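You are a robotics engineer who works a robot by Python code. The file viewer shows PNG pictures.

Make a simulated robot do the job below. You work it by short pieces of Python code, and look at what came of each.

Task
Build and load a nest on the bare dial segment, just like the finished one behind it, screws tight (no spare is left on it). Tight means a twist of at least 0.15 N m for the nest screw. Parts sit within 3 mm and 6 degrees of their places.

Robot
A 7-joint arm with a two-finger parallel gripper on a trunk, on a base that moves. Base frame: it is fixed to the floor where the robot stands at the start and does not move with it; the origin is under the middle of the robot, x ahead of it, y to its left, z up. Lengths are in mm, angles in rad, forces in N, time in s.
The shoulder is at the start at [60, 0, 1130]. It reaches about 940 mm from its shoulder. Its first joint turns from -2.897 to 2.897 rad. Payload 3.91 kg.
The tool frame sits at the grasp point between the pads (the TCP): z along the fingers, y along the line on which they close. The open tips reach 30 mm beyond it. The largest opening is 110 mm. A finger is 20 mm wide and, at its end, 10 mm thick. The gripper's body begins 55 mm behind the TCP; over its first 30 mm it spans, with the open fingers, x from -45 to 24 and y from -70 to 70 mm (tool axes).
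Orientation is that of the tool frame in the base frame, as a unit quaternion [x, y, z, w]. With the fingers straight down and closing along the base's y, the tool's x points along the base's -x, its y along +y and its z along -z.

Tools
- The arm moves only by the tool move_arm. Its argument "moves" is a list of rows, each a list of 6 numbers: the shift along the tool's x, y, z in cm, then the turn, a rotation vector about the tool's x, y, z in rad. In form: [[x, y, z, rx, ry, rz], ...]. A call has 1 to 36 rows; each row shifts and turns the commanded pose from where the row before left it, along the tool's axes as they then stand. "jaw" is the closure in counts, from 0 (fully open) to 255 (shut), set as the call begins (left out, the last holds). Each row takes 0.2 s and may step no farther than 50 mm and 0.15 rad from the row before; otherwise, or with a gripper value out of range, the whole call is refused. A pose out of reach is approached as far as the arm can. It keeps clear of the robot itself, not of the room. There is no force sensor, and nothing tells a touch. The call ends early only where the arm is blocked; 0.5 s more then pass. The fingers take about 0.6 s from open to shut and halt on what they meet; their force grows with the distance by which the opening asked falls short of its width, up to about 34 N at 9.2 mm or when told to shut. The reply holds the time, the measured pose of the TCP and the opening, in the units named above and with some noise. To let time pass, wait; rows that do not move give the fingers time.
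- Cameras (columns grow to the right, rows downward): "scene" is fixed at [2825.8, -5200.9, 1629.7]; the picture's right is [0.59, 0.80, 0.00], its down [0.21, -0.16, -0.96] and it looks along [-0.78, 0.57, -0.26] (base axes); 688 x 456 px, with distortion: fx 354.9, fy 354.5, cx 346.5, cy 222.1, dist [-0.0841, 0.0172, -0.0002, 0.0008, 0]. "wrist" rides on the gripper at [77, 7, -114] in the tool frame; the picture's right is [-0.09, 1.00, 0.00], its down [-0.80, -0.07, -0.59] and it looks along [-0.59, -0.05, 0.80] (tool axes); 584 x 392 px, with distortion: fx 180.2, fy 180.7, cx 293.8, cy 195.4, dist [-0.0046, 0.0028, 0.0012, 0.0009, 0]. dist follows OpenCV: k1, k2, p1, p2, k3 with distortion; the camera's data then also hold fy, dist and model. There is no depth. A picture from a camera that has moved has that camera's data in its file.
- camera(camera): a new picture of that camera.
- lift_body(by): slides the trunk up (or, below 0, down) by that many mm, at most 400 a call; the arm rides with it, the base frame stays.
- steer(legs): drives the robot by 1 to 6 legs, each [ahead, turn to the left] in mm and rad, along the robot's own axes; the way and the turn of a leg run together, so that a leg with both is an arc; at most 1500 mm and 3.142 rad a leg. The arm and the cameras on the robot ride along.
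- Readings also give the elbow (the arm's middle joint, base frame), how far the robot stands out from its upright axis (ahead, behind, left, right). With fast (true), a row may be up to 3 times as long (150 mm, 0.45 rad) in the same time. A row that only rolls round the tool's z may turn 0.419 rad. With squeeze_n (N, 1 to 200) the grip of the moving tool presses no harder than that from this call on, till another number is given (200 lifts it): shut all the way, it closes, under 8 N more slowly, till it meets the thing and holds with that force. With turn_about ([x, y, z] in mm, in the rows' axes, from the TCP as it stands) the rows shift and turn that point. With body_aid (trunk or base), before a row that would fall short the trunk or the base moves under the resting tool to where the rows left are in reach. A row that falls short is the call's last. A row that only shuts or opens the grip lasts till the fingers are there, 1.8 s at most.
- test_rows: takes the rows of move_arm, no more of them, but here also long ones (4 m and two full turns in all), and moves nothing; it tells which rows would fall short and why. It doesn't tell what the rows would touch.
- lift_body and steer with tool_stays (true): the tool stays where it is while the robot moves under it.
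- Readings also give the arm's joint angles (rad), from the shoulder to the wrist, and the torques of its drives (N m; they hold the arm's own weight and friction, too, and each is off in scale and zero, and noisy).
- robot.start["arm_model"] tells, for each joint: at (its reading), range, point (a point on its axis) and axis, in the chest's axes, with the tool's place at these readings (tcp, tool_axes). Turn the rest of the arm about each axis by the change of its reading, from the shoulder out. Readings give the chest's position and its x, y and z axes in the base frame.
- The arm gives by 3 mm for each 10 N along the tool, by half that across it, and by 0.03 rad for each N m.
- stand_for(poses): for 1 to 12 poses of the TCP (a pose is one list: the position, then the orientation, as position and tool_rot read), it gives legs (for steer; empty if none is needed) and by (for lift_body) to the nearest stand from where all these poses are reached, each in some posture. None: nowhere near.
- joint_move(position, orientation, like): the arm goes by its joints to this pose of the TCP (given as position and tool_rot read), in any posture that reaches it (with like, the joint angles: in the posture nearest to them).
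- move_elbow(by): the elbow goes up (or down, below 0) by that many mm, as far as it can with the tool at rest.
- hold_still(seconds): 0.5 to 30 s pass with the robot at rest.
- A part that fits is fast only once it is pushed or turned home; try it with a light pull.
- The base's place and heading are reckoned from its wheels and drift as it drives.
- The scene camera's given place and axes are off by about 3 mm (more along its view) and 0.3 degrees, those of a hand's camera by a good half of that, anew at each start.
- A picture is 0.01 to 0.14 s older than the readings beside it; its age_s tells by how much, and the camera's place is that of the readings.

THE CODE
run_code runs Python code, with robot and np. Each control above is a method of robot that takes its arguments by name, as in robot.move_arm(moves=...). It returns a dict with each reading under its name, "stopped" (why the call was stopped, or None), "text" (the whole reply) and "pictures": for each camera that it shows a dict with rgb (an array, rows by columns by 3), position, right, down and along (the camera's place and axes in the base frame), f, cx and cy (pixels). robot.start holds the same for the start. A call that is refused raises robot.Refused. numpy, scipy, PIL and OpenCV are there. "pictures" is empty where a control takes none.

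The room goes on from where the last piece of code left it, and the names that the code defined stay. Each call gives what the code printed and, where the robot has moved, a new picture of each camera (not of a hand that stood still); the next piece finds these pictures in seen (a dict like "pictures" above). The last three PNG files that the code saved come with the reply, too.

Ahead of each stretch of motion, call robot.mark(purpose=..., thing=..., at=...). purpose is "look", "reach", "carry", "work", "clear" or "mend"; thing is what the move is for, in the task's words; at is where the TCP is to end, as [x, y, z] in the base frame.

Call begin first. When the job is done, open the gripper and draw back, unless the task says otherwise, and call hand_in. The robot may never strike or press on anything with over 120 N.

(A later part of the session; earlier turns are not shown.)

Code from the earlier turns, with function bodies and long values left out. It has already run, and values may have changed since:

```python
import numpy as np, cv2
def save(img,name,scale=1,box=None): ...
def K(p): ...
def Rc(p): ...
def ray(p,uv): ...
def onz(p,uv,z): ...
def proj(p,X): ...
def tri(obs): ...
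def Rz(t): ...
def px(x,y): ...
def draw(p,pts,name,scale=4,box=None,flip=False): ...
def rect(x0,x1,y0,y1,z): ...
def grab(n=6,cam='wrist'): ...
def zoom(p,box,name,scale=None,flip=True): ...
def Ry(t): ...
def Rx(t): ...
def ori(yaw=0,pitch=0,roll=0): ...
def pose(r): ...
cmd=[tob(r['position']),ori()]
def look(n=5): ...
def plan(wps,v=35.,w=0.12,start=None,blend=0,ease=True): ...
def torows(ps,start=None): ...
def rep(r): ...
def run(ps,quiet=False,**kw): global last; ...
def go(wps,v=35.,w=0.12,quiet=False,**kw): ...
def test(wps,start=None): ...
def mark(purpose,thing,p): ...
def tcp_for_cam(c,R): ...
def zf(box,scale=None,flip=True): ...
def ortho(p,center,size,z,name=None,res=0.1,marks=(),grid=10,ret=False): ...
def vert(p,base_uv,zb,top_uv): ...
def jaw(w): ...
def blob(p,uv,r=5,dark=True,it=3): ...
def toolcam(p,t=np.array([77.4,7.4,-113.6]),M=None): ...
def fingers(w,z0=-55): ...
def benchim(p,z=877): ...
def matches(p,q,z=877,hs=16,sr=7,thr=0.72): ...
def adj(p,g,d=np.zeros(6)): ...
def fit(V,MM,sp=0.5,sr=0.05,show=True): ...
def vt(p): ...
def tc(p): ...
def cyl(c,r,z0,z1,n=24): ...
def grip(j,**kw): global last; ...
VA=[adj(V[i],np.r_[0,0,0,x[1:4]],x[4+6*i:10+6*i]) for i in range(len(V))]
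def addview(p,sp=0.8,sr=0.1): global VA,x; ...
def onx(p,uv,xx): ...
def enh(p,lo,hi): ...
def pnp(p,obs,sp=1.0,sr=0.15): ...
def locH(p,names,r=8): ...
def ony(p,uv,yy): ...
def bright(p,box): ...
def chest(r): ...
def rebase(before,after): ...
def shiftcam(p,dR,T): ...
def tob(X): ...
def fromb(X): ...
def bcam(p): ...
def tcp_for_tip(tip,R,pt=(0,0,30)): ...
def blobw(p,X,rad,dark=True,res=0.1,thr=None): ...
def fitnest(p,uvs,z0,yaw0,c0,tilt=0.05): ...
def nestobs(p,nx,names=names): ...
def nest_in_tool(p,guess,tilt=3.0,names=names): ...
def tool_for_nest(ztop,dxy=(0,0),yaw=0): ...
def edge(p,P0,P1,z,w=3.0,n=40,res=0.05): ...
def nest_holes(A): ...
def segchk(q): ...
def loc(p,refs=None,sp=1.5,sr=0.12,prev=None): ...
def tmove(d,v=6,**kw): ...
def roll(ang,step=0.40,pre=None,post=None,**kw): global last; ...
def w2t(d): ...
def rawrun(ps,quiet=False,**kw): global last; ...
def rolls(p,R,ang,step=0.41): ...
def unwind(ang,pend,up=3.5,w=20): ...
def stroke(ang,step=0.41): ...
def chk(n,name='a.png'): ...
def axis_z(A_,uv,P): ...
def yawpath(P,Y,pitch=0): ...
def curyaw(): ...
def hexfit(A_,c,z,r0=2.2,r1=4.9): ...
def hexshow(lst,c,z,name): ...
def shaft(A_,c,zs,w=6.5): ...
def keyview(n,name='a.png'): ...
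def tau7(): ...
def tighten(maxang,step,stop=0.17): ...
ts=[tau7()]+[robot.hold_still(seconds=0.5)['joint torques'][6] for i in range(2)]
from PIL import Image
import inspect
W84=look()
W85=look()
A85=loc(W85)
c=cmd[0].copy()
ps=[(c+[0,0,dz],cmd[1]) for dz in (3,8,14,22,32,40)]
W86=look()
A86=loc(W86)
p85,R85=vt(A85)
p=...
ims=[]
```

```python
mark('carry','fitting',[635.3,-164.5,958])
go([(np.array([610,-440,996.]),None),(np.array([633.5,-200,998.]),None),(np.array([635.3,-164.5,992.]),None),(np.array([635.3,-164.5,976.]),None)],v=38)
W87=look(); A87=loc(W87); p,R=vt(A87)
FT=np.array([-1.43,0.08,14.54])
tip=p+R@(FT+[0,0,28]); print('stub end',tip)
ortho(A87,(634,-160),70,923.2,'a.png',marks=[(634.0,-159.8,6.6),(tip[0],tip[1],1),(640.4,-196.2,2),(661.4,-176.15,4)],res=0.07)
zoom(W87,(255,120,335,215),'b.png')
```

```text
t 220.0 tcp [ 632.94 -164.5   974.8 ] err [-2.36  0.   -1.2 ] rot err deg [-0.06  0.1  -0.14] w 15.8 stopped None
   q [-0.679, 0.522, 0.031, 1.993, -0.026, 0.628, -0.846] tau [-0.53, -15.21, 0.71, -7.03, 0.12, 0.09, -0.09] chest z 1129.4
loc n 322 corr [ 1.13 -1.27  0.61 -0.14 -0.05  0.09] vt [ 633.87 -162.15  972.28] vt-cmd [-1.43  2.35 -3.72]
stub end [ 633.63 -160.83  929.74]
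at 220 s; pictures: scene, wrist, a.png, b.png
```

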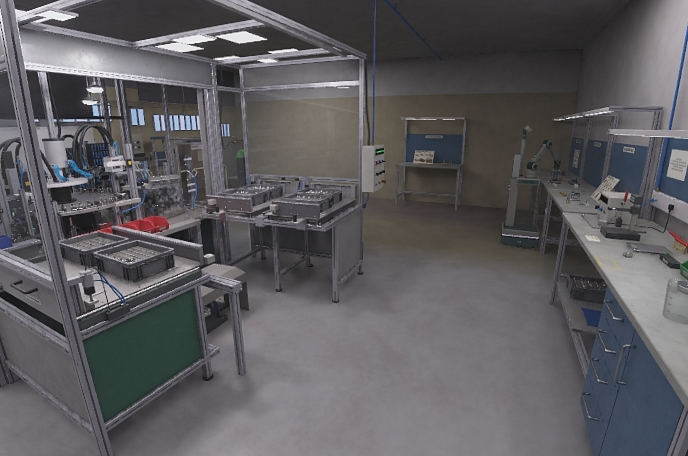

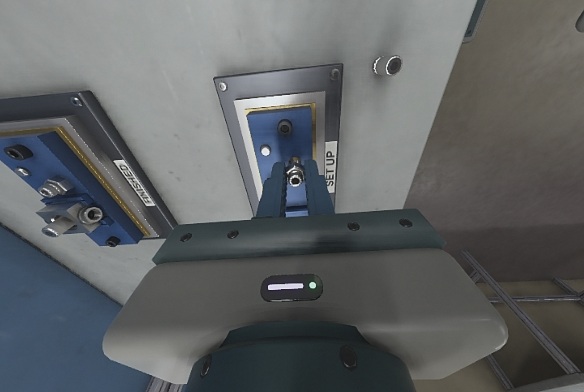

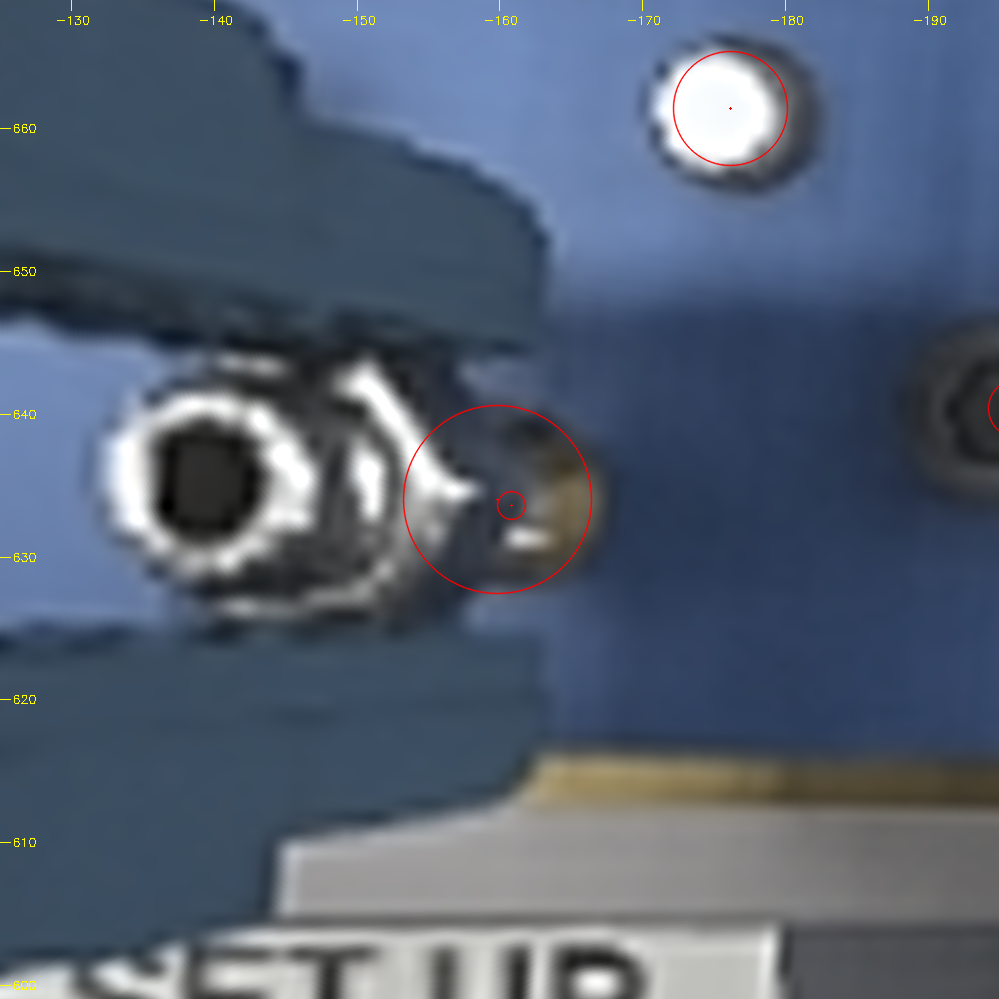

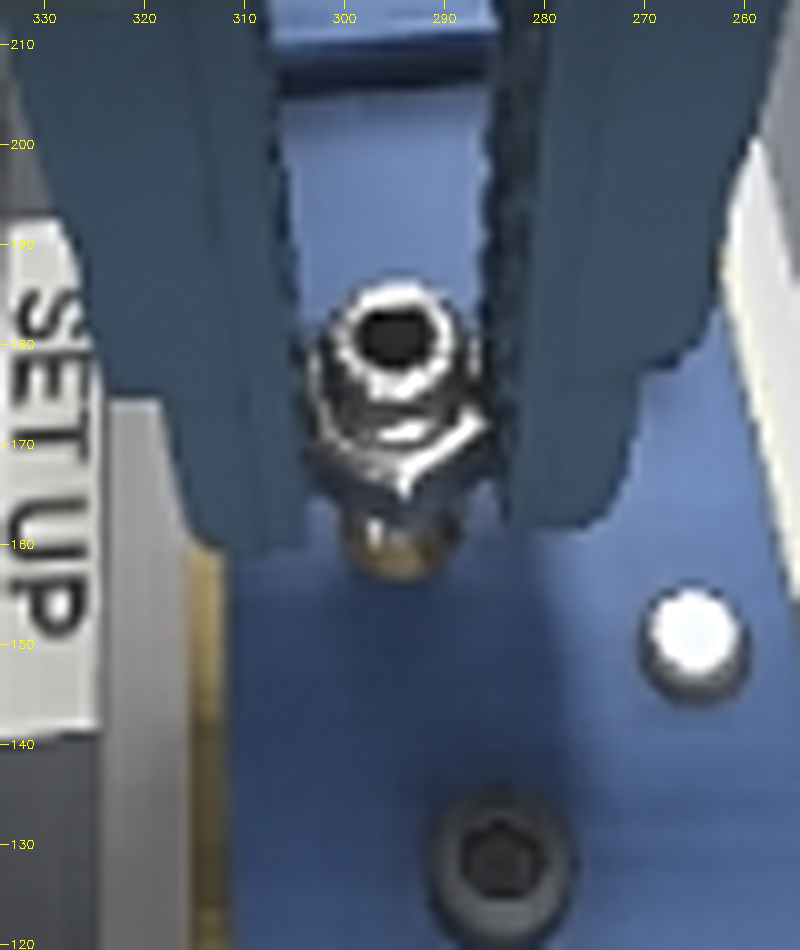

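```python
c=cmd[0].copy(); c[:2]+=[0.4,0.3]
ps=[(np.array([c[0],c[1],z]),cmd[1]) for z in (973.5,971,969,967,965,963)]
run(ps)
W88=look(); A88=loc(W88); p,R=vt(A88)
zoom(W88,(255,120,335,215),'b.png')
```

```text
t 221.6 tcp [ 634.85 -161.56  967.1 ] err [-0.85  2.64  4.1 ] rot err deg [ 0.01 -0.26 -0.14] w 15.8 stopped None
   q [-0.682, 0.539, 0.03, 1.991, -0.031, 0.607, -0.84] tau [-0.78, -10.46, 0.98, -2.3, 0.31, 0.57, -0.06] chest z 1130.4
loc n 294 corr [ 1.21 -1.86  0.03 -0.1  -0.03  0.12] vt [ 634.53 -160.57  964.73] vt-cmd [-1.17  3.63  1.73]
at 222 s; pictures: scene, wrist, b.png
```

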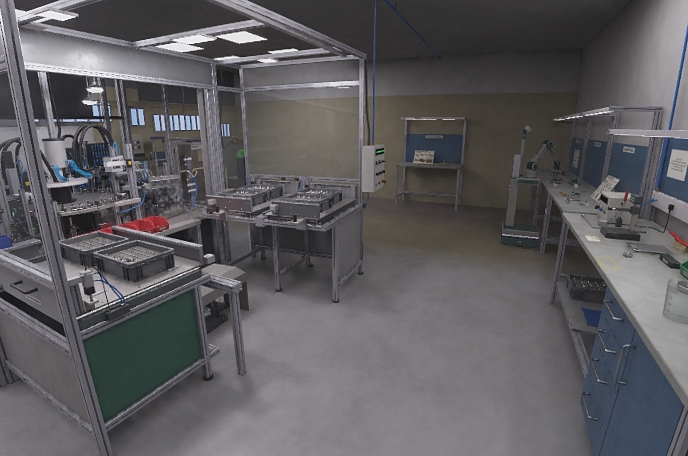

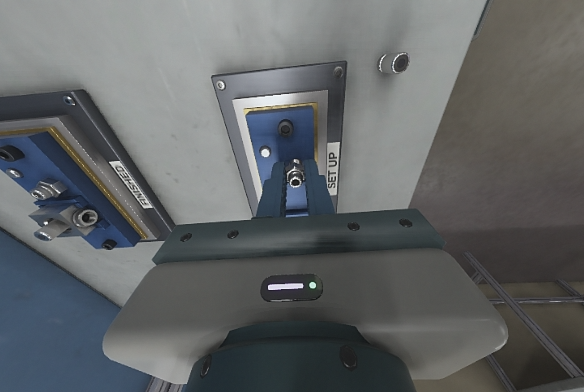

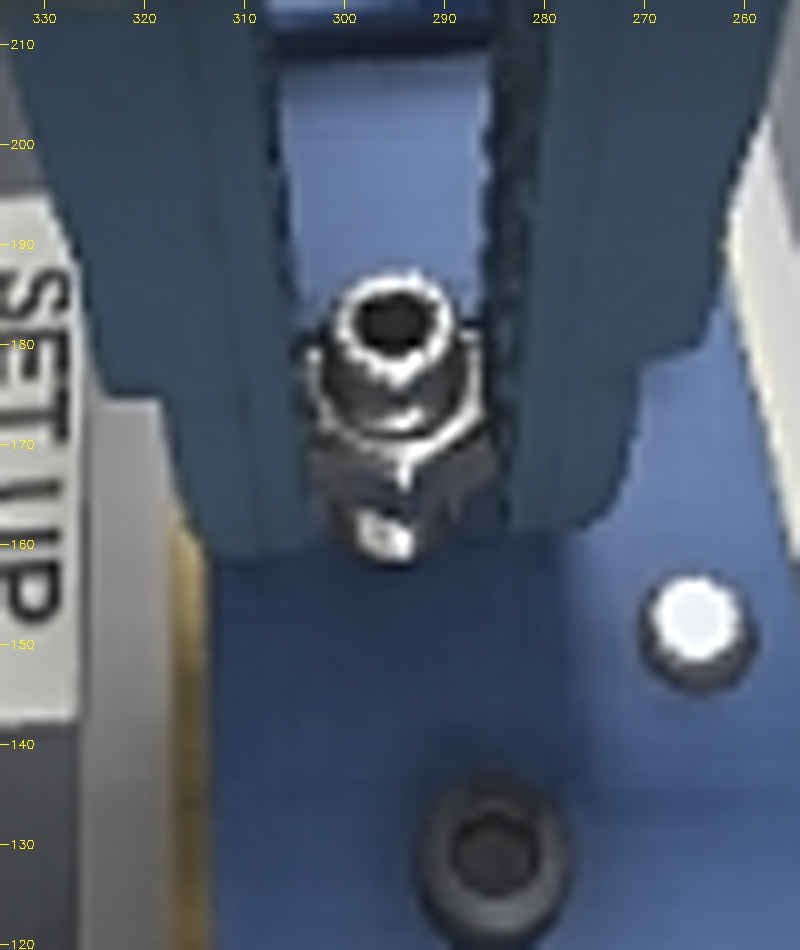

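```python
def enh2(im,lo,hi,g=1.0): return (np.clip((im.astype(float)-lo)/(hi-lo),0,1)**g*255).astype(np.uint8)
W88=look(12); A88=loc(W88)
ims=[]
for Ax in (A87,A88):
    im,_,_=ortho(Ax,(645,-168),(50,40),923.2,res=0.06,ret=True)
    im=enh2(im,10,140).copy()
    tp=lambda a,l:(int((-168+20-l)/0.06),int((645+25-a)/0.06))
    cv2.circle(im,tp(634,-159.8),int(6.6/0.06),(255,0,0),1);cv2.circle(im,tp(661.4,-176.15),int(5.5/0.06),(255,0,0),1)
    ims.append(im)
Image.fromarray(np.hstack(ims)).save('a.png')
ims=[]
for Wx in (W86,W87,W88):
    ims.append(cv2.resize(enh2(Wx['rgb'][148:192,280:310],10,200,0.8),None,fx=16,fy=16,interpolation=cv2.INTER_CUBIC)[::-1,::-1])
Image.fromarray(np.hstack(ims)).save('b.png')
```

```text
loc n 302 corr [ 1.4  -1.98 -0.09 -0.05  0.    0.11] vt [ 634.68 -160.59  964.67] vt-cmd [-1.02  3.61  1.67]
at 222 s; pictures: a.png, b.png
```

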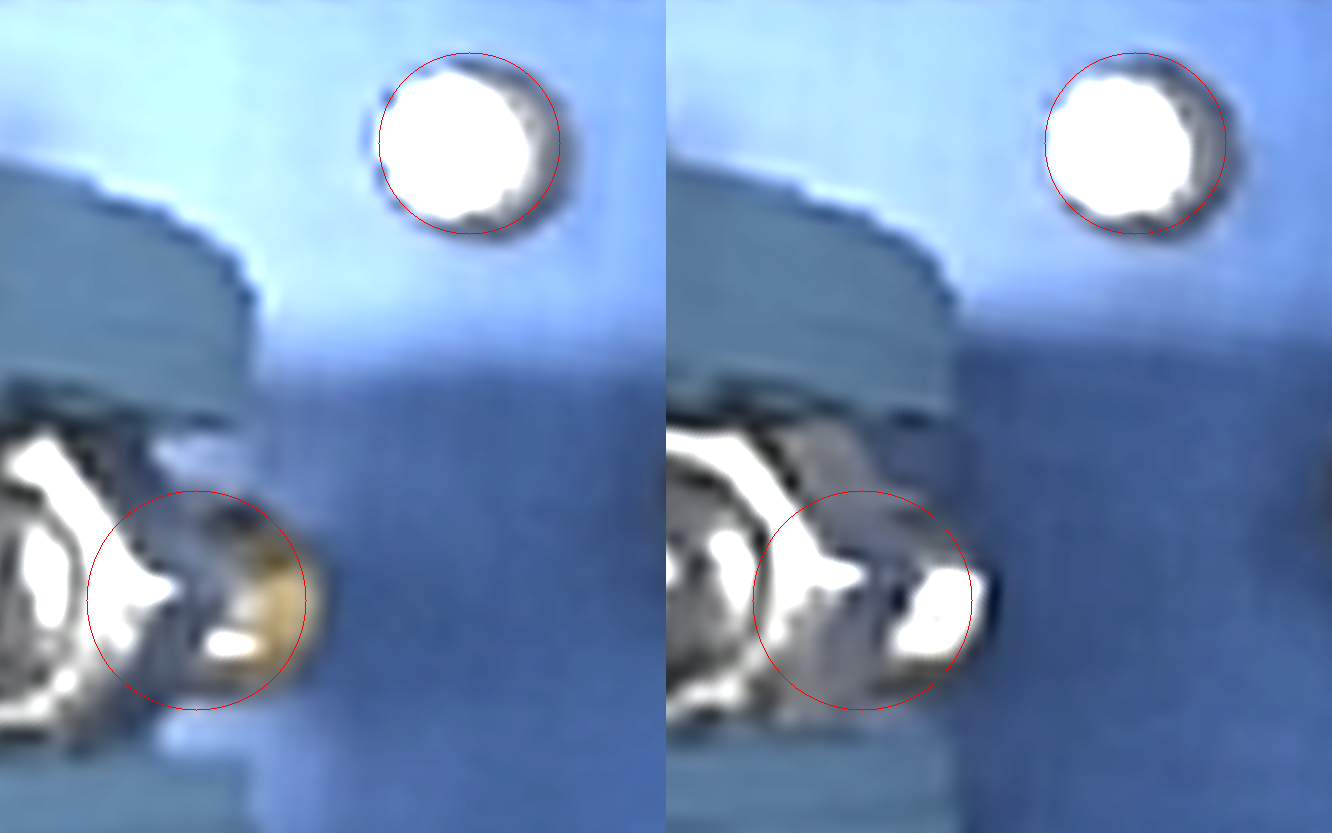

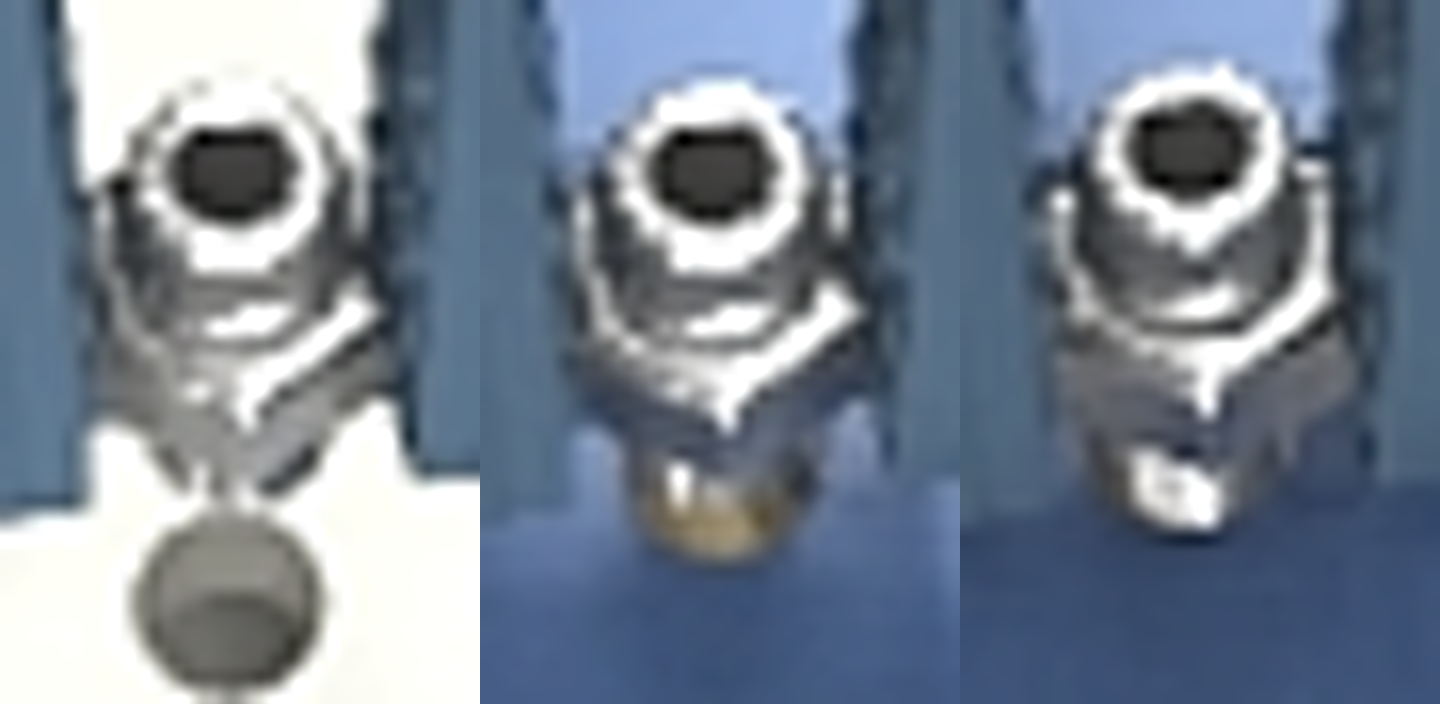

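```python
T=tc(W87)
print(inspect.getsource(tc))
def tpj(Ax,Xt):
    p,R=vt(Ax); return proj(Ax,np.array([p+R@np.array(X,float) for X in Xt]))
print('hex corner bottom',tpj(A87,[(7.8,0.1,32.44)]),'top',tpj(A87,[(7.8,0.1,24.4)]))
for r in (5.5,6,6.4):
    print(r,[ (L,round(tpj(A87,[(-1.43+r,0.1,32.44+L)])[0][1],1)) for L in (6,7,8,9,10,11,12,13,14)])
def darkc(Wx,c,rad=4.0):
    g=Wx['rgb'].astype(float).mean(2); yy,xx=np.mgrid[:g.shape[0],:g.shape[1]]
    c=np.array(c,float)
    for _ in range(5):
        m=((xx-c[0])**2+(yy-c[1])**2<rad**2); w=np.clip(150-g,0,None)*m
        c=np.array([(w*xx).sum(),(w*yy).sum()])/w.sum()
    return c
for Wx in (W85,W86,W87,W88): print(darkc(Wx,(295,181.5),4.8))
np.set_printoptions(linewidth=200)
for Wx in (W86,W87,W88): print(Wx['rgb'][153:166,288:303].mean(2).astype(int)[::-1,::-1])
ts=np.array([robot.camera(camera='scene')['joint torques'] for _ in range(15)]); print(ts.mean(0),ts.std(0))
```

```text
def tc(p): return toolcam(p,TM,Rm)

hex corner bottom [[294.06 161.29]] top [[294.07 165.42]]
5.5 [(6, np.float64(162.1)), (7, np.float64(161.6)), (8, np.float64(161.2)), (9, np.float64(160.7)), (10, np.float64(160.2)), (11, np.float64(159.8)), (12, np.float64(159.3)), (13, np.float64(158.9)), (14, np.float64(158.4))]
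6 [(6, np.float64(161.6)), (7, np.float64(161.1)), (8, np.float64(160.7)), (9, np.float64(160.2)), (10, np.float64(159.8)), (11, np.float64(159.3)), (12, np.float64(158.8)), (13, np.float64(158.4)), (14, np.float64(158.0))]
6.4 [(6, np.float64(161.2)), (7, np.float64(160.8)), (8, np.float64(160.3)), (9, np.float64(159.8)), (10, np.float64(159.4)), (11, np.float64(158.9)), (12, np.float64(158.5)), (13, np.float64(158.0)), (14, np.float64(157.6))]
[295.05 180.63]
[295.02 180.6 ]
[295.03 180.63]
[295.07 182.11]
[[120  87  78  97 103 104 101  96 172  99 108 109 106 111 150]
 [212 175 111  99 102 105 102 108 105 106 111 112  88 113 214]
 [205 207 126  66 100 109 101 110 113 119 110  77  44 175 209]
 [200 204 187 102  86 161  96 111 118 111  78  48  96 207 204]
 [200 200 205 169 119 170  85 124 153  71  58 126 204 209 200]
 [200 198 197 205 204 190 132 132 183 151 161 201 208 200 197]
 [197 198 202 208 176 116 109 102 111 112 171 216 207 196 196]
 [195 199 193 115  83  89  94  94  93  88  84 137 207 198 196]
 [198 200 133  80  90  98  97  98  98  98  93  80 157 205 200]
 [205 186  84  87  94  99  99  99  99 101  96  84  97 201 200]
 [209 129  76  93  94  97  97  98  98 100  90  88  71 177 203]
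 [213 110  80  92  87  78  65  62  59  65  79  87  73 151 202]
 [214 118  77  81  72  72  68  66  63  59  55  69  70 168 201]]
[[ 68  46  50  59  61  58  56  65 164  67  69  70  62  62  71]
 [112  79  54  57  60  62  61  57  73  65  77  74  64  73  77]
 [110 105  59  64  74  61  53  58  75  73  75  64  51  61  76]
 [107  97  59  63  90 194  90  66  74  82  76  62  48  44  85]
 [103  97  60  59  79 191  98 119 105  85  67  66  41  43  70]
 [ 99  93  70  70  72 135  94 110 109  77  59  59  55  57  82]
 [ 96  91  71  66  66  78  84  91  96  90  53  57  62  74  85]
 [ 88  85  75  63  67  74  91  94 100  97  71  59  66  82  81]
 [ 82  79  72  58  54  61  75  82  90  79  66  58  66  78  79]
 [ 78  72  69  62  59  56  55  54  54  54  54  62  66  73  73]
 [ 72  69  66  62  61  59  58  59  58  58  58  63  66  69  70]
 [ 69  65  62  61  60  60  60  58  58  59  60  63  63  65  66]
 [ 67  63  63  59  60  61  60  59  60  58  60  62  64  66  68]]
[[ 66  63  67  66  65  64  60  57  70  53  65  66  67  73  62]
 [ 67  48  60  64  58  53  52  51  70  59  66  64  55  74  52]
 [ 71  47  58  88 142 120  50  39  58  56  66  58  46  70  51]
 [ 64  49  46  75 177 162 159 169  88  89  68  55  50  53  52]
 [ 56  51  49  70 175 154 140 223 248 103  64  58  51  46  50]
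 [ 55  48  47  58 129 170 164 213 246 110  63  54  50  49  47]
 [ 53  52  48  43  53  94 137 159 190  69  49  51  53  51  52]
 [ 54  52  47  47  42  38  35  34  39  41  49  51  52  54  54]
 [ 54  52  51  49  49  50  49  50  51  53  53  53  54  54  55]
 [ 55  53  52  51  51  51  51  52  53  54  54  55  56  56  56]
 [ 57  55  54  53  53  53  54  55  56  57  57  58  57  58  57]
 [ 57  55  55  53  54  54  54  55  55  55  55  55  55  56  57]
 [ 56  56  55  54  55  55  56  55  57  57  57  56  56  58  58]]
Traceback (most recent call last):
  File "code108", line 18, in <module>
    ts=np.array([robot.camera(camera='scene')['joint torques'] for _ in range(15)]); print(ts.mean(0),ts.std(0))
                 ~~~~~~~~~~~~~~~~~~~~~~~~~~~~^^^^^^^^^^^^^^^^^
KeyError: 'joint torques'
at 222 s; pictures: none, as the robot has not moved
```

```python
mark('mend','fitting',cmd[0]+[0,0.7,6])
c=cmd[0].copy()
run([(c+[0,0,3],cmd[1]),(c+[-0.1,0.3,5.5],cmd[1]),(c+[-0.2,0.7,6.2],cmd[1])])
W89=look(10); A89=loc(W89); p,R=vt(A89)
print(darkc(W89,(295,181.5),4.8))
ims=[]
for Ax in (A87,A89):
    im,_,_=ortho(Ax,(645,-168),(50,40),923.2,res=0.06,ret=True)
    im=enh2(im,10,180).copy()
    tp=lambda a,l:(int((-168+20-l)/0.06),int((645+25-a)/0.06))
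    cv2.circle(im,tp(634,-159.8),int(6.6/0.06),(255,0,0),1);cv2.circle(im,tp(661.4,-176.15),int(5.5/0.06),(255,0,0),1)
    ims.append(im)
Image.fromarray(np.hstack(ims)).save('a.png')
print(W89['rgb'][153:166,288:303].mean(2).astype(int)[::-1,::-1])
```

```text
t 222.3 tcp [ 633.76 -162.77  967.  ] err [-1.74  0.73 -2.2 ] rot err deg [-0.11  0.2  -0.04] w 15.8 stopped None
   q [-0.681, 0.538, 0.033, 1.993, -0.03, 0.616, -0.841] tau [-0.41, -14.84, 1.08, -7.22, 0.14, 0.15, -0.04] chest z 1130.1
loc n 304 corr [ 1.08 -1.94  0.17 -0.18 -0.07  0.18] vt [ 633.57 -160.76  965.47] vt-cmd [-1.93  2.74 -3.73]
[295.1  182.13]
[[ 75  74  66  68  67  67  62  59  72  56  69  69  70  72  70]
 [ 78  85  66  66  61  58  55  54  72  60  71  70  60  60  66]
 [ 73  69  68  95 148 120  52  42  60  60  70  61  48  58  69]
 [ 73  59  61  83 186 164 161 176  91  92  70  56  51  62  64]
 [ 65  56  52  78 186 156 142 230 252 105  65  60  55  59  52]
 [ 59  58  46  53 119 177 165 219 248 107  80  54  53  55  52]
 [ 54  57  52  46  47  76 155 181 212 135 110  49  54  56  55]
 [ 57  55  52  49  48  42  38  34  37  37  46  50  55  56  56]
 [ 60  57  56  52  53  53  49  50  52  52  54  55  56  57  58]
 [ 62  59  56  55  54  54  53  54  56  56  55  56  59  59  58]
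 [ 64  62  58  57  57  57  56  56  60  60  58  59  60  61  60]
 [ 63  61  59  57  56  57  55  55  57  57  57  58  57  58  59]
 [ 62  62  60  58  57  57  56  56  58  58  58  59  57  59  59]]
at 222 s; pictures: scene, wrist, a.png
```

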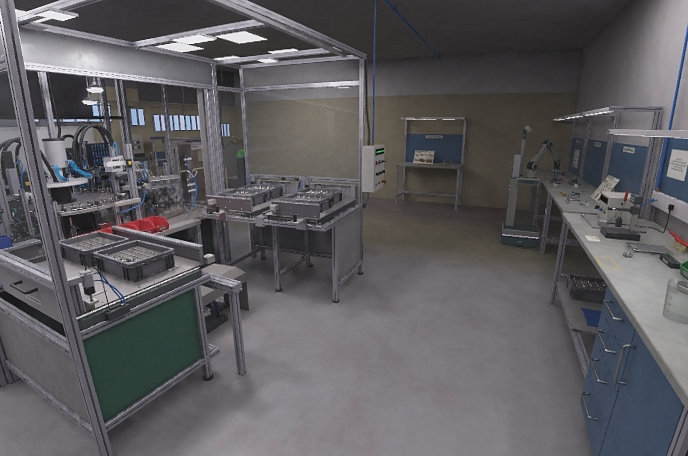

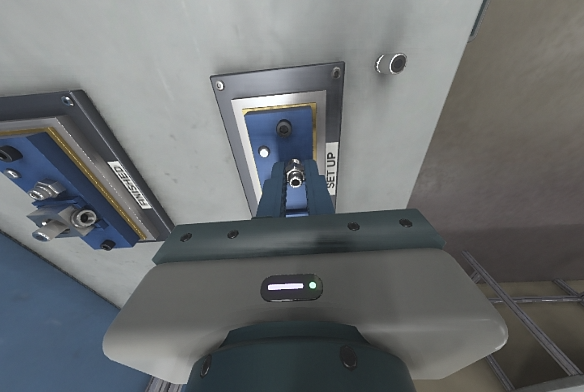

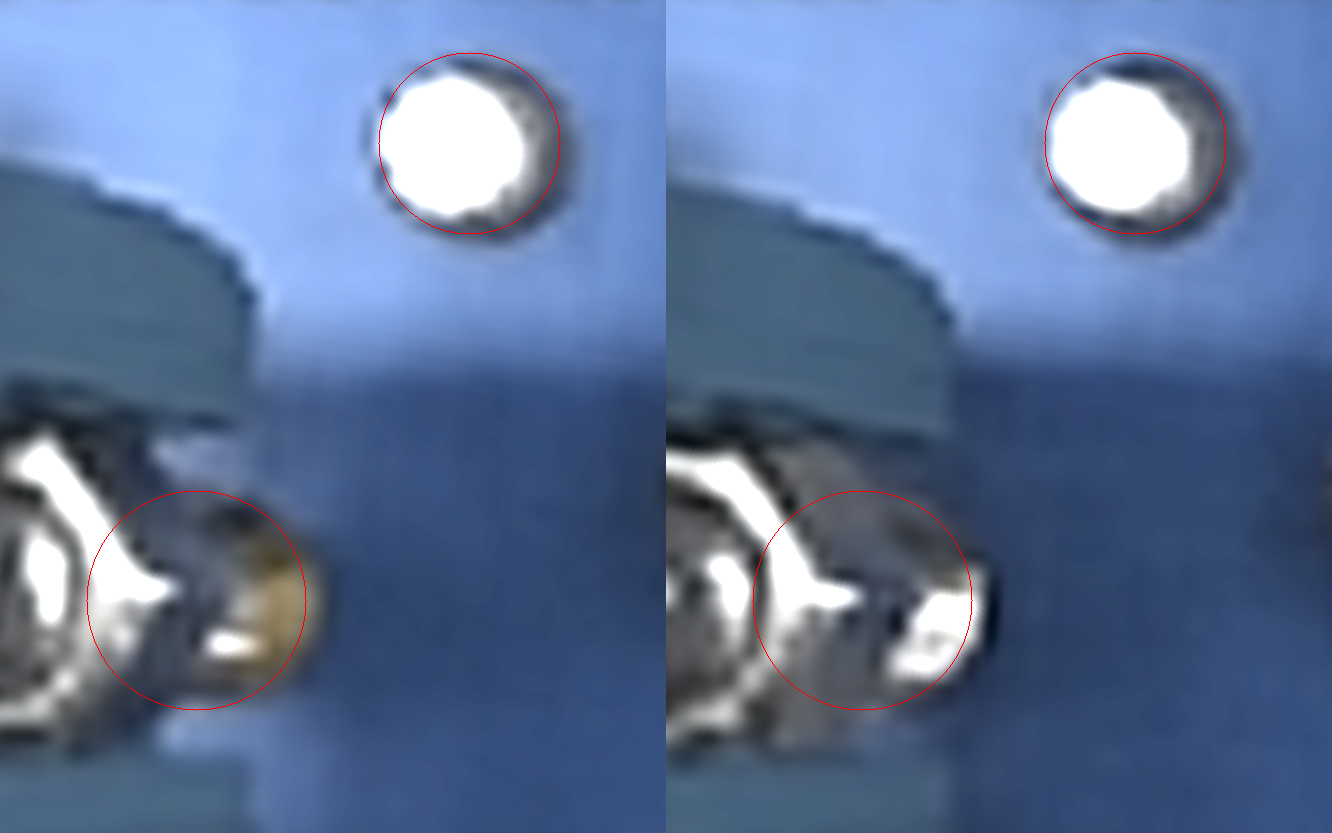

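```python
mark('carry','fitting',cmd[0]+[0.5,0.7,-10])
c=cmd[0].copy()
run([(c+[0.5,0.75,0.3],cmd[1]),(c+[0.5,0.75,-0.5],cmd[1]),(c+[0.5,0.75,-1.7],cmd[1]),(c+[0.5,0.75,-3.0],cmd[1]),(c+[0.5,0.7,-4.0],cmd[1])])
W90=look(10); A90=loc(W90); p,R=vt(A90)
print(darkc(W90,(295,181.5),4.8))
def shw(As):
    ims=[]
    for Ax in As:
        im,_,_=ortho(Ax,(645,-168),(50,40),923.2,res=0.06,ret=True)
        im=enh2(im,10,180).copy()
        tp=lambda a,l:(int((-168+20-l)/0.06),int((645+25-a)/0.06))
        cv2.circle(im,tp(634,-159.8),int(6.6/0.06),(255,0,0),1);cv2.circle(im,tp(661.4,-176.15),int(5.5/0.06),(255,0,0),1)
        ims.append(im)
    Image.fromarray(np.hstack(ims)).save('a.png')
shw([A89,A90])
```

```text
t 223.6 tcp [ 634.33 -162.42  964.7 ] err [-1.67  0.38 -0.5 ] rot err deg [-0.11  0.2  -0.04] w 15.8 stopped None
   q [-0.681, 0.546, 0.033, 1.99, -0.03, 0.609, -0.84] tau [-0.72, -15.04, 1.06, -6.37, -0.06, -0.02, 0.0] chest z 1130.3
loc n 299 corr [ 0.85 -1.97  0.68 -0.06  0.04  0.11] vt [ 634.26 -159.71  961.97] vt-cmd [-1.74  3.09 -3.23]
[295.11 182.14]
at 224 s; pictures: scene, wrist, a.png
```

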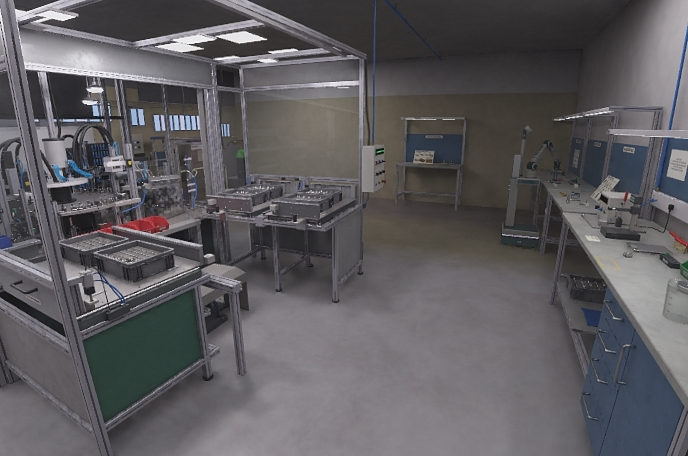

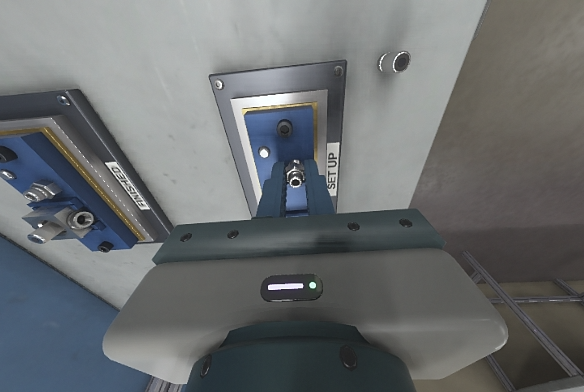

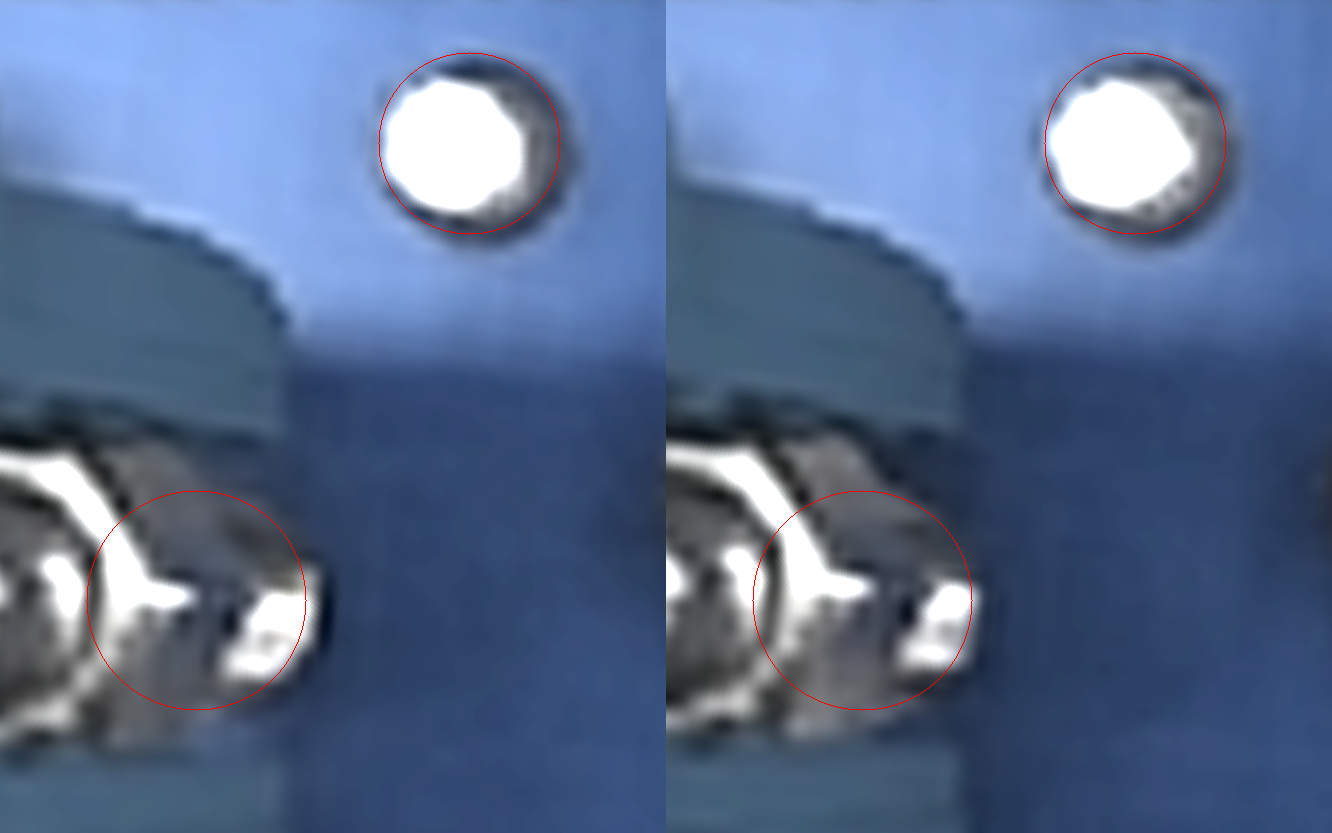

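```python
c=cmd[0].copy(); print(c)
run([(c+[0,-0.1,-1.5],cmd[1]),(c+[0,-0.4,-3.5],cmd[1]),(c+[-0.1,-0.7,-5.5],cmd[1]),(c+[-0.2,-1.1,-7.3],cmd[1]),(c+[-0.4,-1.5,-9.0],cmd[1])])
W91=look(10); A91=loc(W91); p,R=vt(A91)
print(darkc(W91,(295,181.5),4.8))
shw([A90,A91])
```

```text
[ 636.  -162.8  965.2]
t 224.7 tcp [ 632.74 -161.56  956.2 ] err [-2.86  2.74  0.  ] rot err deg [-0.06  0.1  -0.04] w 15.8 stopped None
   q [-0.679, 0.56, 0.033, 1.997, -0.031, 0.585, -0.84] tau [-0.11, -14.24, 0.2, -4.66, -0.1, 0.41, -0.01] chest z 1130.3
loc n 284 corr [ 1.37 -0.65  0.69 -0.12  0.06  0.14] vt [ 633.44 -160.24  954.18] vt-cmd [-2.16  4.06 -2.02]
[295.09 182.14]
at 225 s; pictures: scene, wrist, a.png
```

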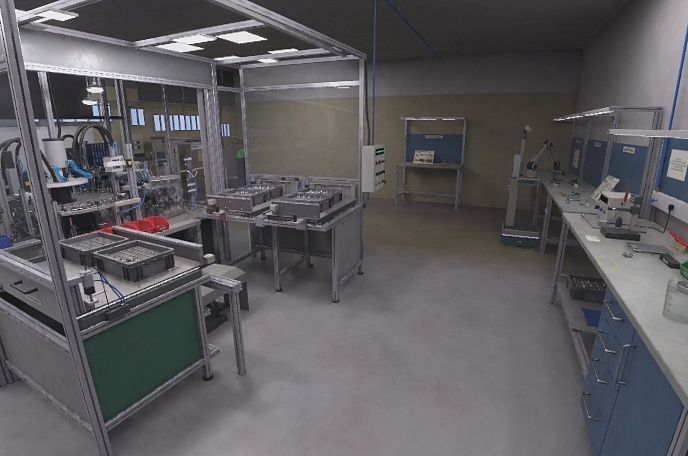

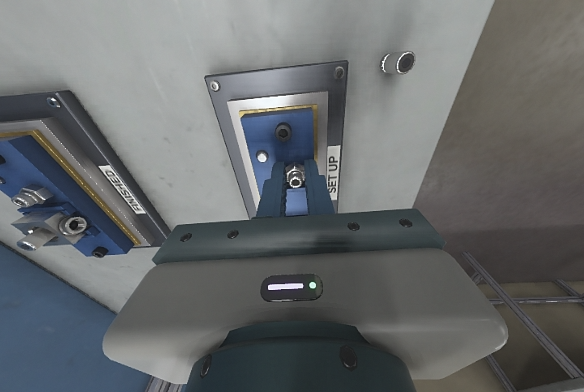

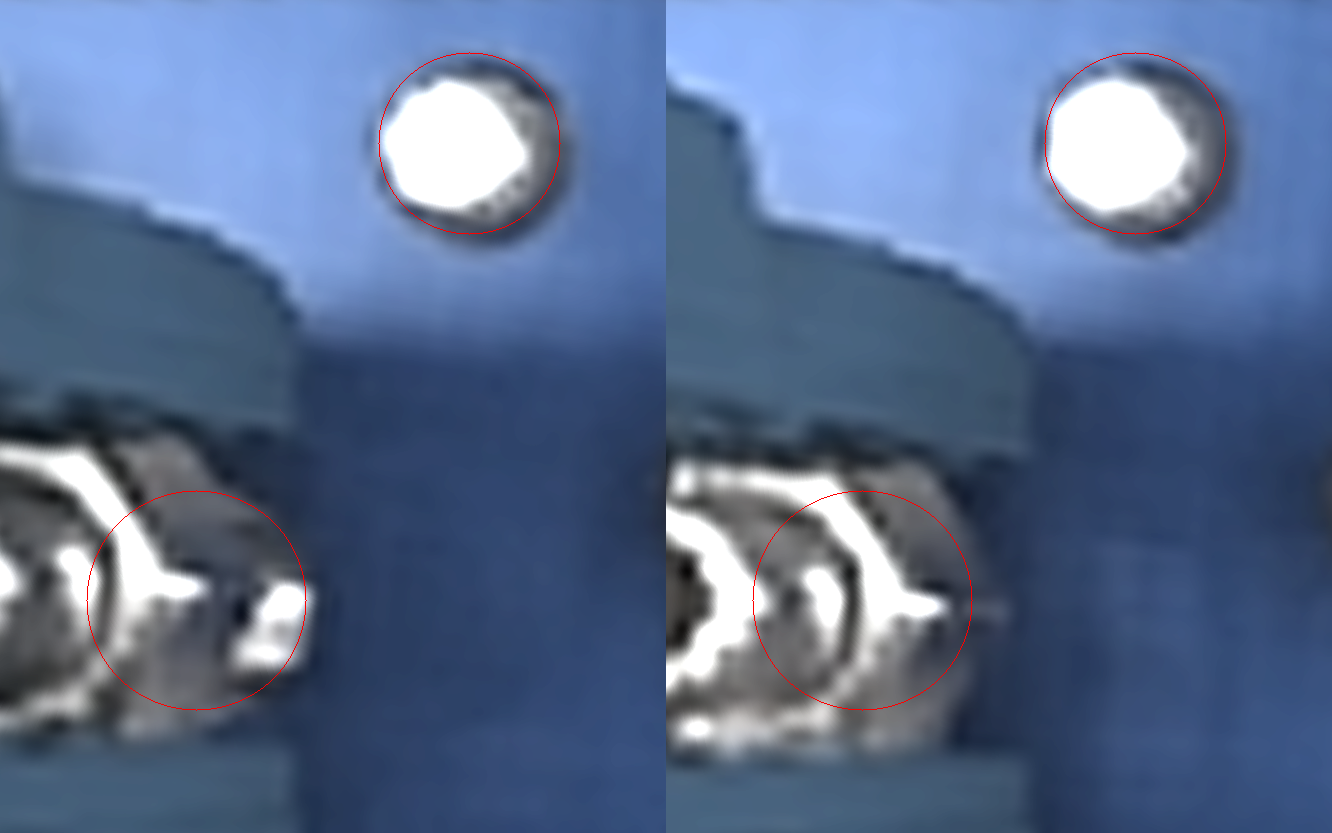

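```python
mark('work','fitting',cmd[0]+[0,-0.3,-2.2])
c=cmd[0].copy()
run([(c+[0,-0.2,-1.2],cmd[1]),(c+[0,-0.4,-2.2],cmd[1])])
W92=look(6); A92=loc(W92); print(darkc(W92,(295,181.5),4.8))
mark('clear','fitting',cmd[0]+[0,0,30])
c=cmd[0].copy()
run([(c+[0.2,0,2.0],cmd[1]),(c+[0.3,0,3.5],cmd[1]),(c+[0.3,0,4],cmd[1])],jaw=jaw(27))
W93=look(10); A93=loc(W93); print(darkc(W93,(295,181.5),4.8))
ortho(A93,(634,-160),60,941.1,'a.png',marks=[(634.0,-159.8,5.5)],res=0.07)
ims=[]
for Wx in (W84,W92,W93):
    ims.append(cv2.resize(enh2(Wx['rgb'][148:192,280:310],0,255,0.8),None,fx=16,fy=16,interpolation=cv2.INTER_CUBIC)[::-1,::-1])
Image.fromarray(np.hstack(ims)).save('b.png')
```

```text
t 225.4 tcp [ 632.78 -161.7   956.1 ] err [-2.82  3.    2.1 ] rot err deg [ 0.    0.   -0.04] w 15.8 stopped None
   q [-0.677, 0.56, 0.035, 1.997, -0.031, 0.583, -0.841] tau [-0.01, -11.82, 0.39, -2.0, -0.21, 0.67, -0.09] chest z 1130.4
loc n 288 corr [ 1.33 -0.9   0.58 -0.06  0.02  0.17] vt [ 633.41 -160.43  954.  ] vt-cmd [-2.19  4.27 -0.  ]
[295.1  182.13]
t 226.4 tcp [ 633.64 -165.27  957.7 ] err [-2.26 -0.57 -0.3 ] rot err deg [ 0.    0.   -0.04] w 27.0 stopped None
   q [-0.675, 0.555, 0.035, 2.002, -0.031, 0.583, -0.841] tau [-1.16, -15.53, 1.19, -6.11, 0.13, -0.02, -0.04] chest z 1130.2
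loc n 291 corr [ 0.9  -1.08  1.14 -0.09 -0.13  0.1 ] vt [ 633.34 -162.53  955.22] vt-cmd [-2.56  2.17 -2.78]
[295.05 181.96]
at 226 s; pictures: scene, wrist, a.png, b.png
```

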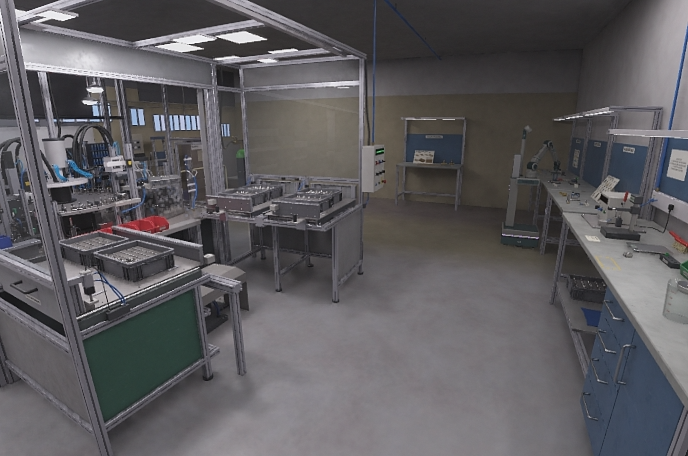

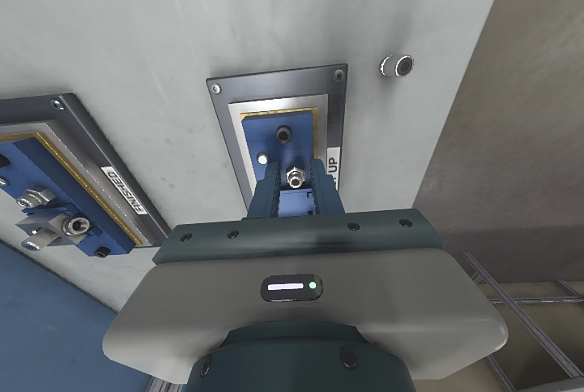

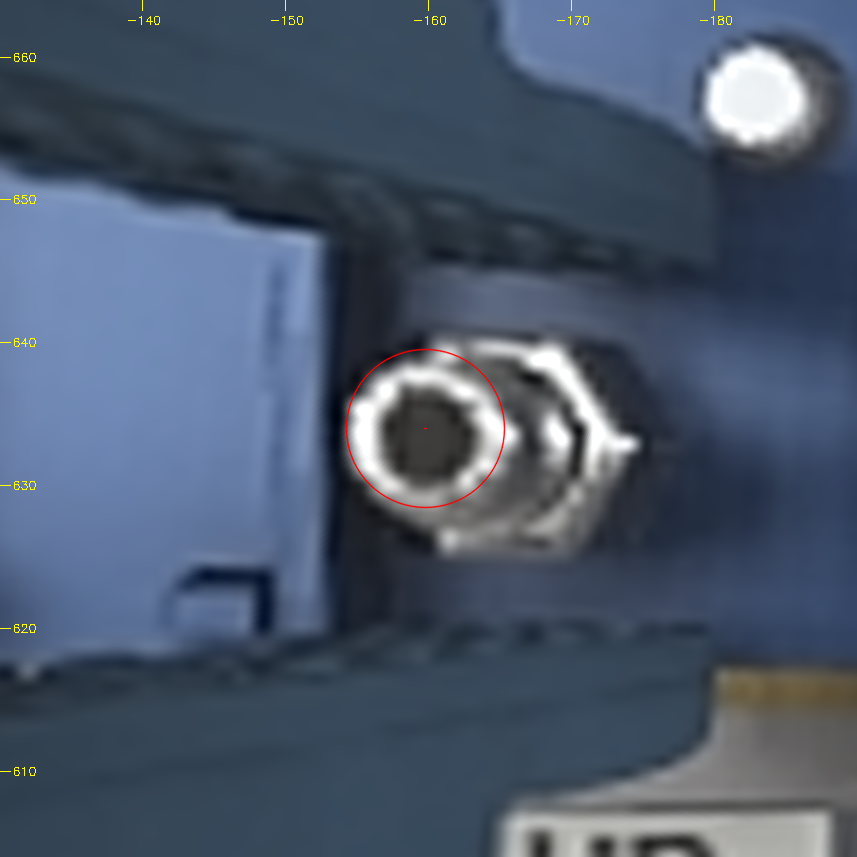

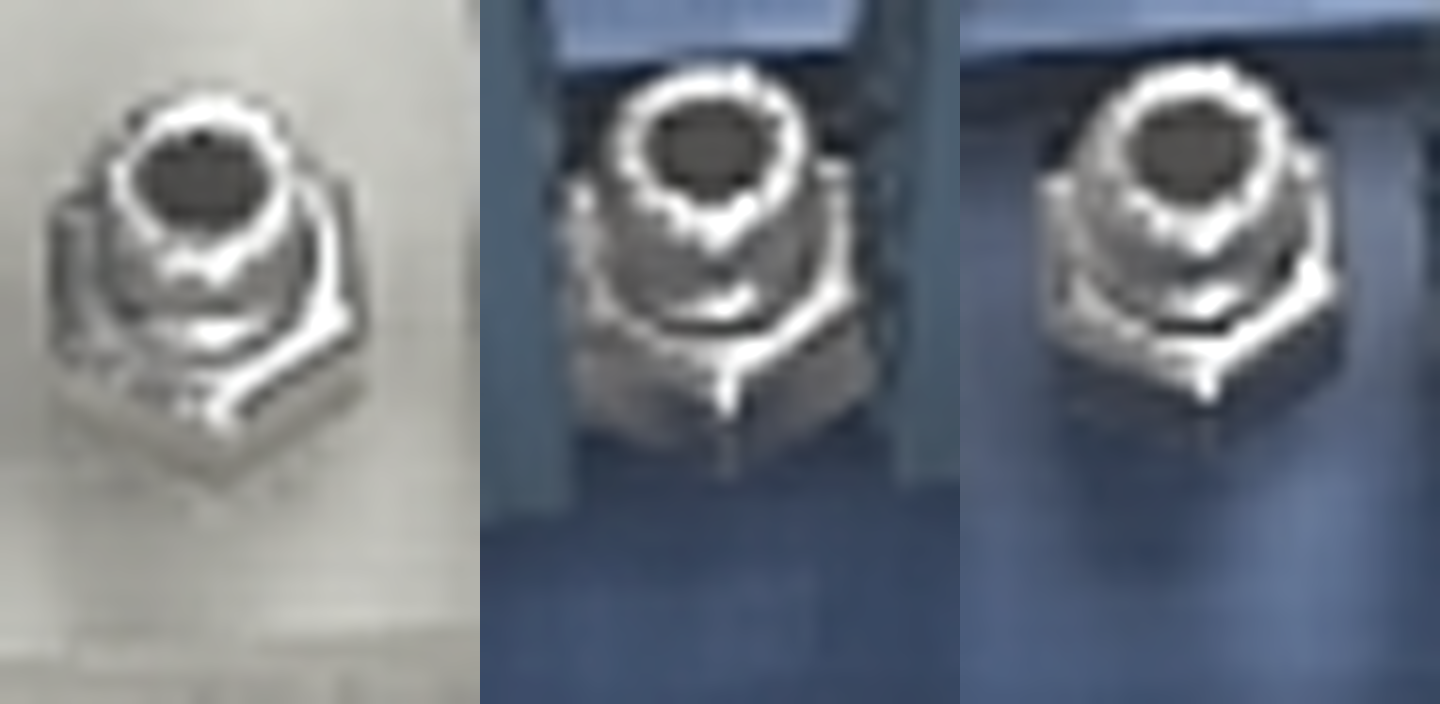

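```python
cands=[]
for k in list(globals()):
    if k[0]=='A' and k[1:].isdigit():
        Ax=globals()[k]
        if not isinstance(Ax,dict): continue
        X=np.array([[637,-627,895.]]); c=(X[0]-Ax['position'])@Rc(Ax)
        if c[2]<=0: continue
        uv=proj(Ax,X)[0]
        if 10<uv[0]<574 and 8<uv[1]<(215 if 140<uv[0]<460 else 380): cands.append((np.linalg.norm(c),k,np.round(uv),np.round(Ax['position'])))
for c in sorted(cands,key=lambda t:t[0])[:16]: print(c)
sel=[c[1] for c in sorted(cands,key=lambda t:t[0])[:6]]
ims=[]
for k in sel:
    im,_,_=ortho(globals()[k],(637,-627),80,899,res=0.18,ret=True); im=im.copy(); cv2.putText(im,k,(5,15),0,.5,(255,255,0),1); ims.append(im)
Image.fromarray(np.vstack([np.hstack(ims[:3]),np.hstack(ims[3:6])])).save('a.png')
```

```text
(np.float64(217.95184646162775), 'A53', array([74., 53.]), array([ 544., -508., 1052.]))
(np.float64(219.45088923714678), 'A52', array([70., 53.]), array([ 542., -507., 1052.]))
(np.float64(308.7664934203088), 'A12', array([ 78., 211.]), array([ 528., -379., 1044.]))
(np.float64(336.28298968911827), 'A6', array([ 50., 211.]), array([ 530., -346., 1045.]))
(np.float64(336.39932326373963), 'A5', array([ 50., 211.]), array([ 529., -346., 1045.]))
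(np.float64(362.73536372781297), 'A4', array([ 89., 182.]), array([ 533., -345., 1098.]))
(np.float64(500.1410180790073), 'A55', array([572., 216.]), array([ 716., -176., 1096.]))
(np.float64(500.43826294307155), 'A54', array([568., 216.]), array([ 718., -177., 1098.]))
(np.float64(556.0030479150904), 'A71', array([138., 231.]), array([ 573., -153., 1178.]))
(np.float64(587.8478599939681), 'A1', array([ 97., 150.]), array([ 525., -187., 1268.]))
(np.float64(623.7892351958267), 'A42', array([569., 278.]), array([ 712.,  -34., 1075.]))
(np.float64(624.2028061980918), 'A45', array([566., 276.]), array([ 712.,  -34., 1074.]))
(np.float64(624.3346847446619), 'A47', array([568., 278.]), array([ 712.,  -33., 1072.]))
(np.float64(627.28221299382), 'A41', array([561., 272.]), array([ 713.,  -34., 1086.]))
(np.float64(630.7037953577278), 'A40', array([555., 266.]), array([ 711.,  -34., 1098.]))
(np.float64(632.2293338846274), 'A39', array([552., 263.]), array([ 709.,  -34., 1102.]))
at 226 s; pictures: a.png
```

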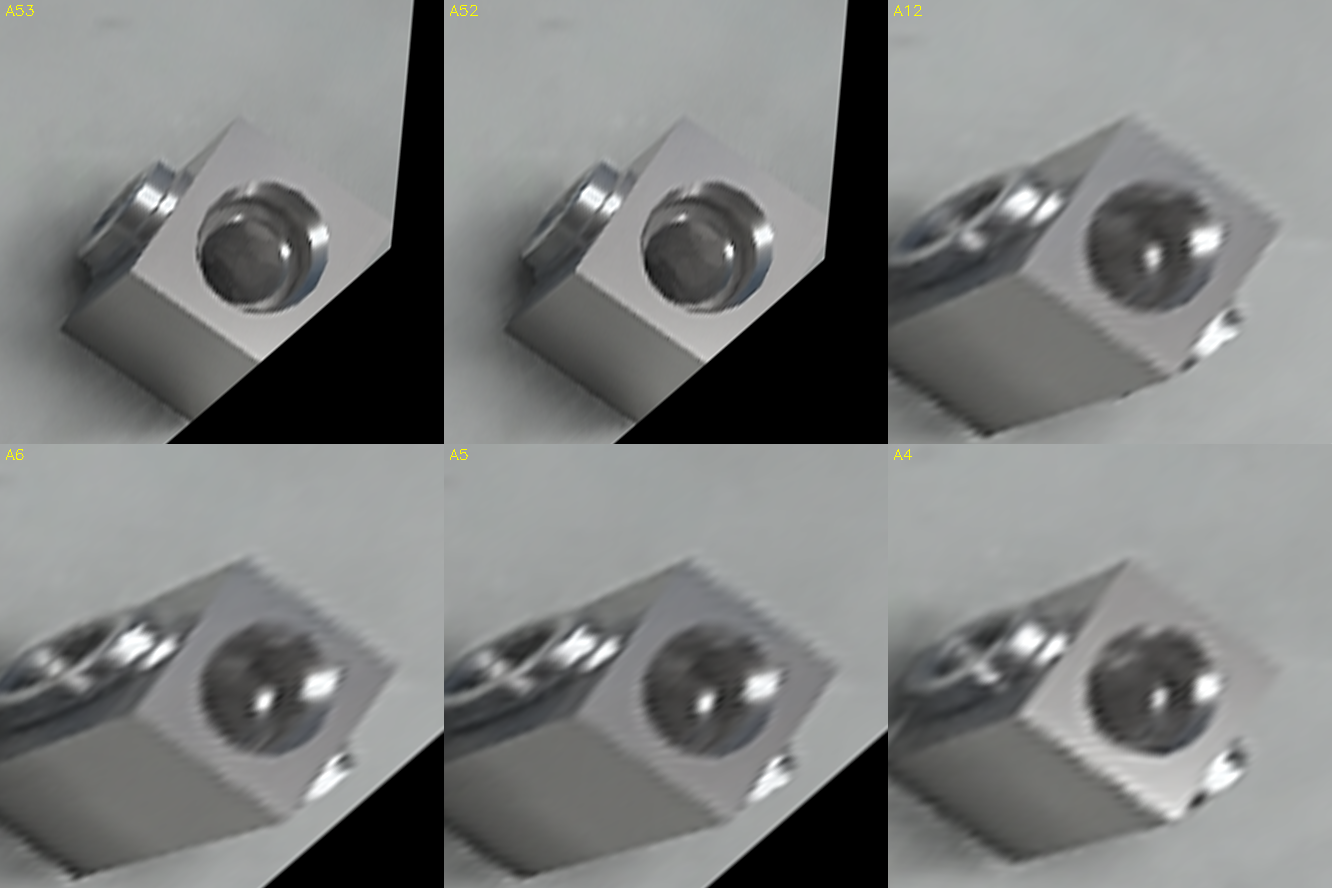

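```python
print([j['range'] for j in robot.start['arm_model']['joints']] if 'joints' in robot.start['arm_model'] else robot.start['arm_model'].keys())
test([(np.array([636,-165,1000.]),ori(90,0)),(np.array([634,-638,950.]),ori(56.3,0)),(np.array([634,-638,921.]),ori(56.3,0)),(np.array([634,-400,1000.]),ori(118,0)),(np.array([643.6,-126,1000.]),ori(180,0)),(np.array([643.6,-126,965.]),ori(180,0))])
```

```text
dict_keys(['at', 'range', 'point', 'axis', 'slides', 'tcp', 'tool_axes'])
every row is in reach
at 226 s; pictures: scene, wrist
```

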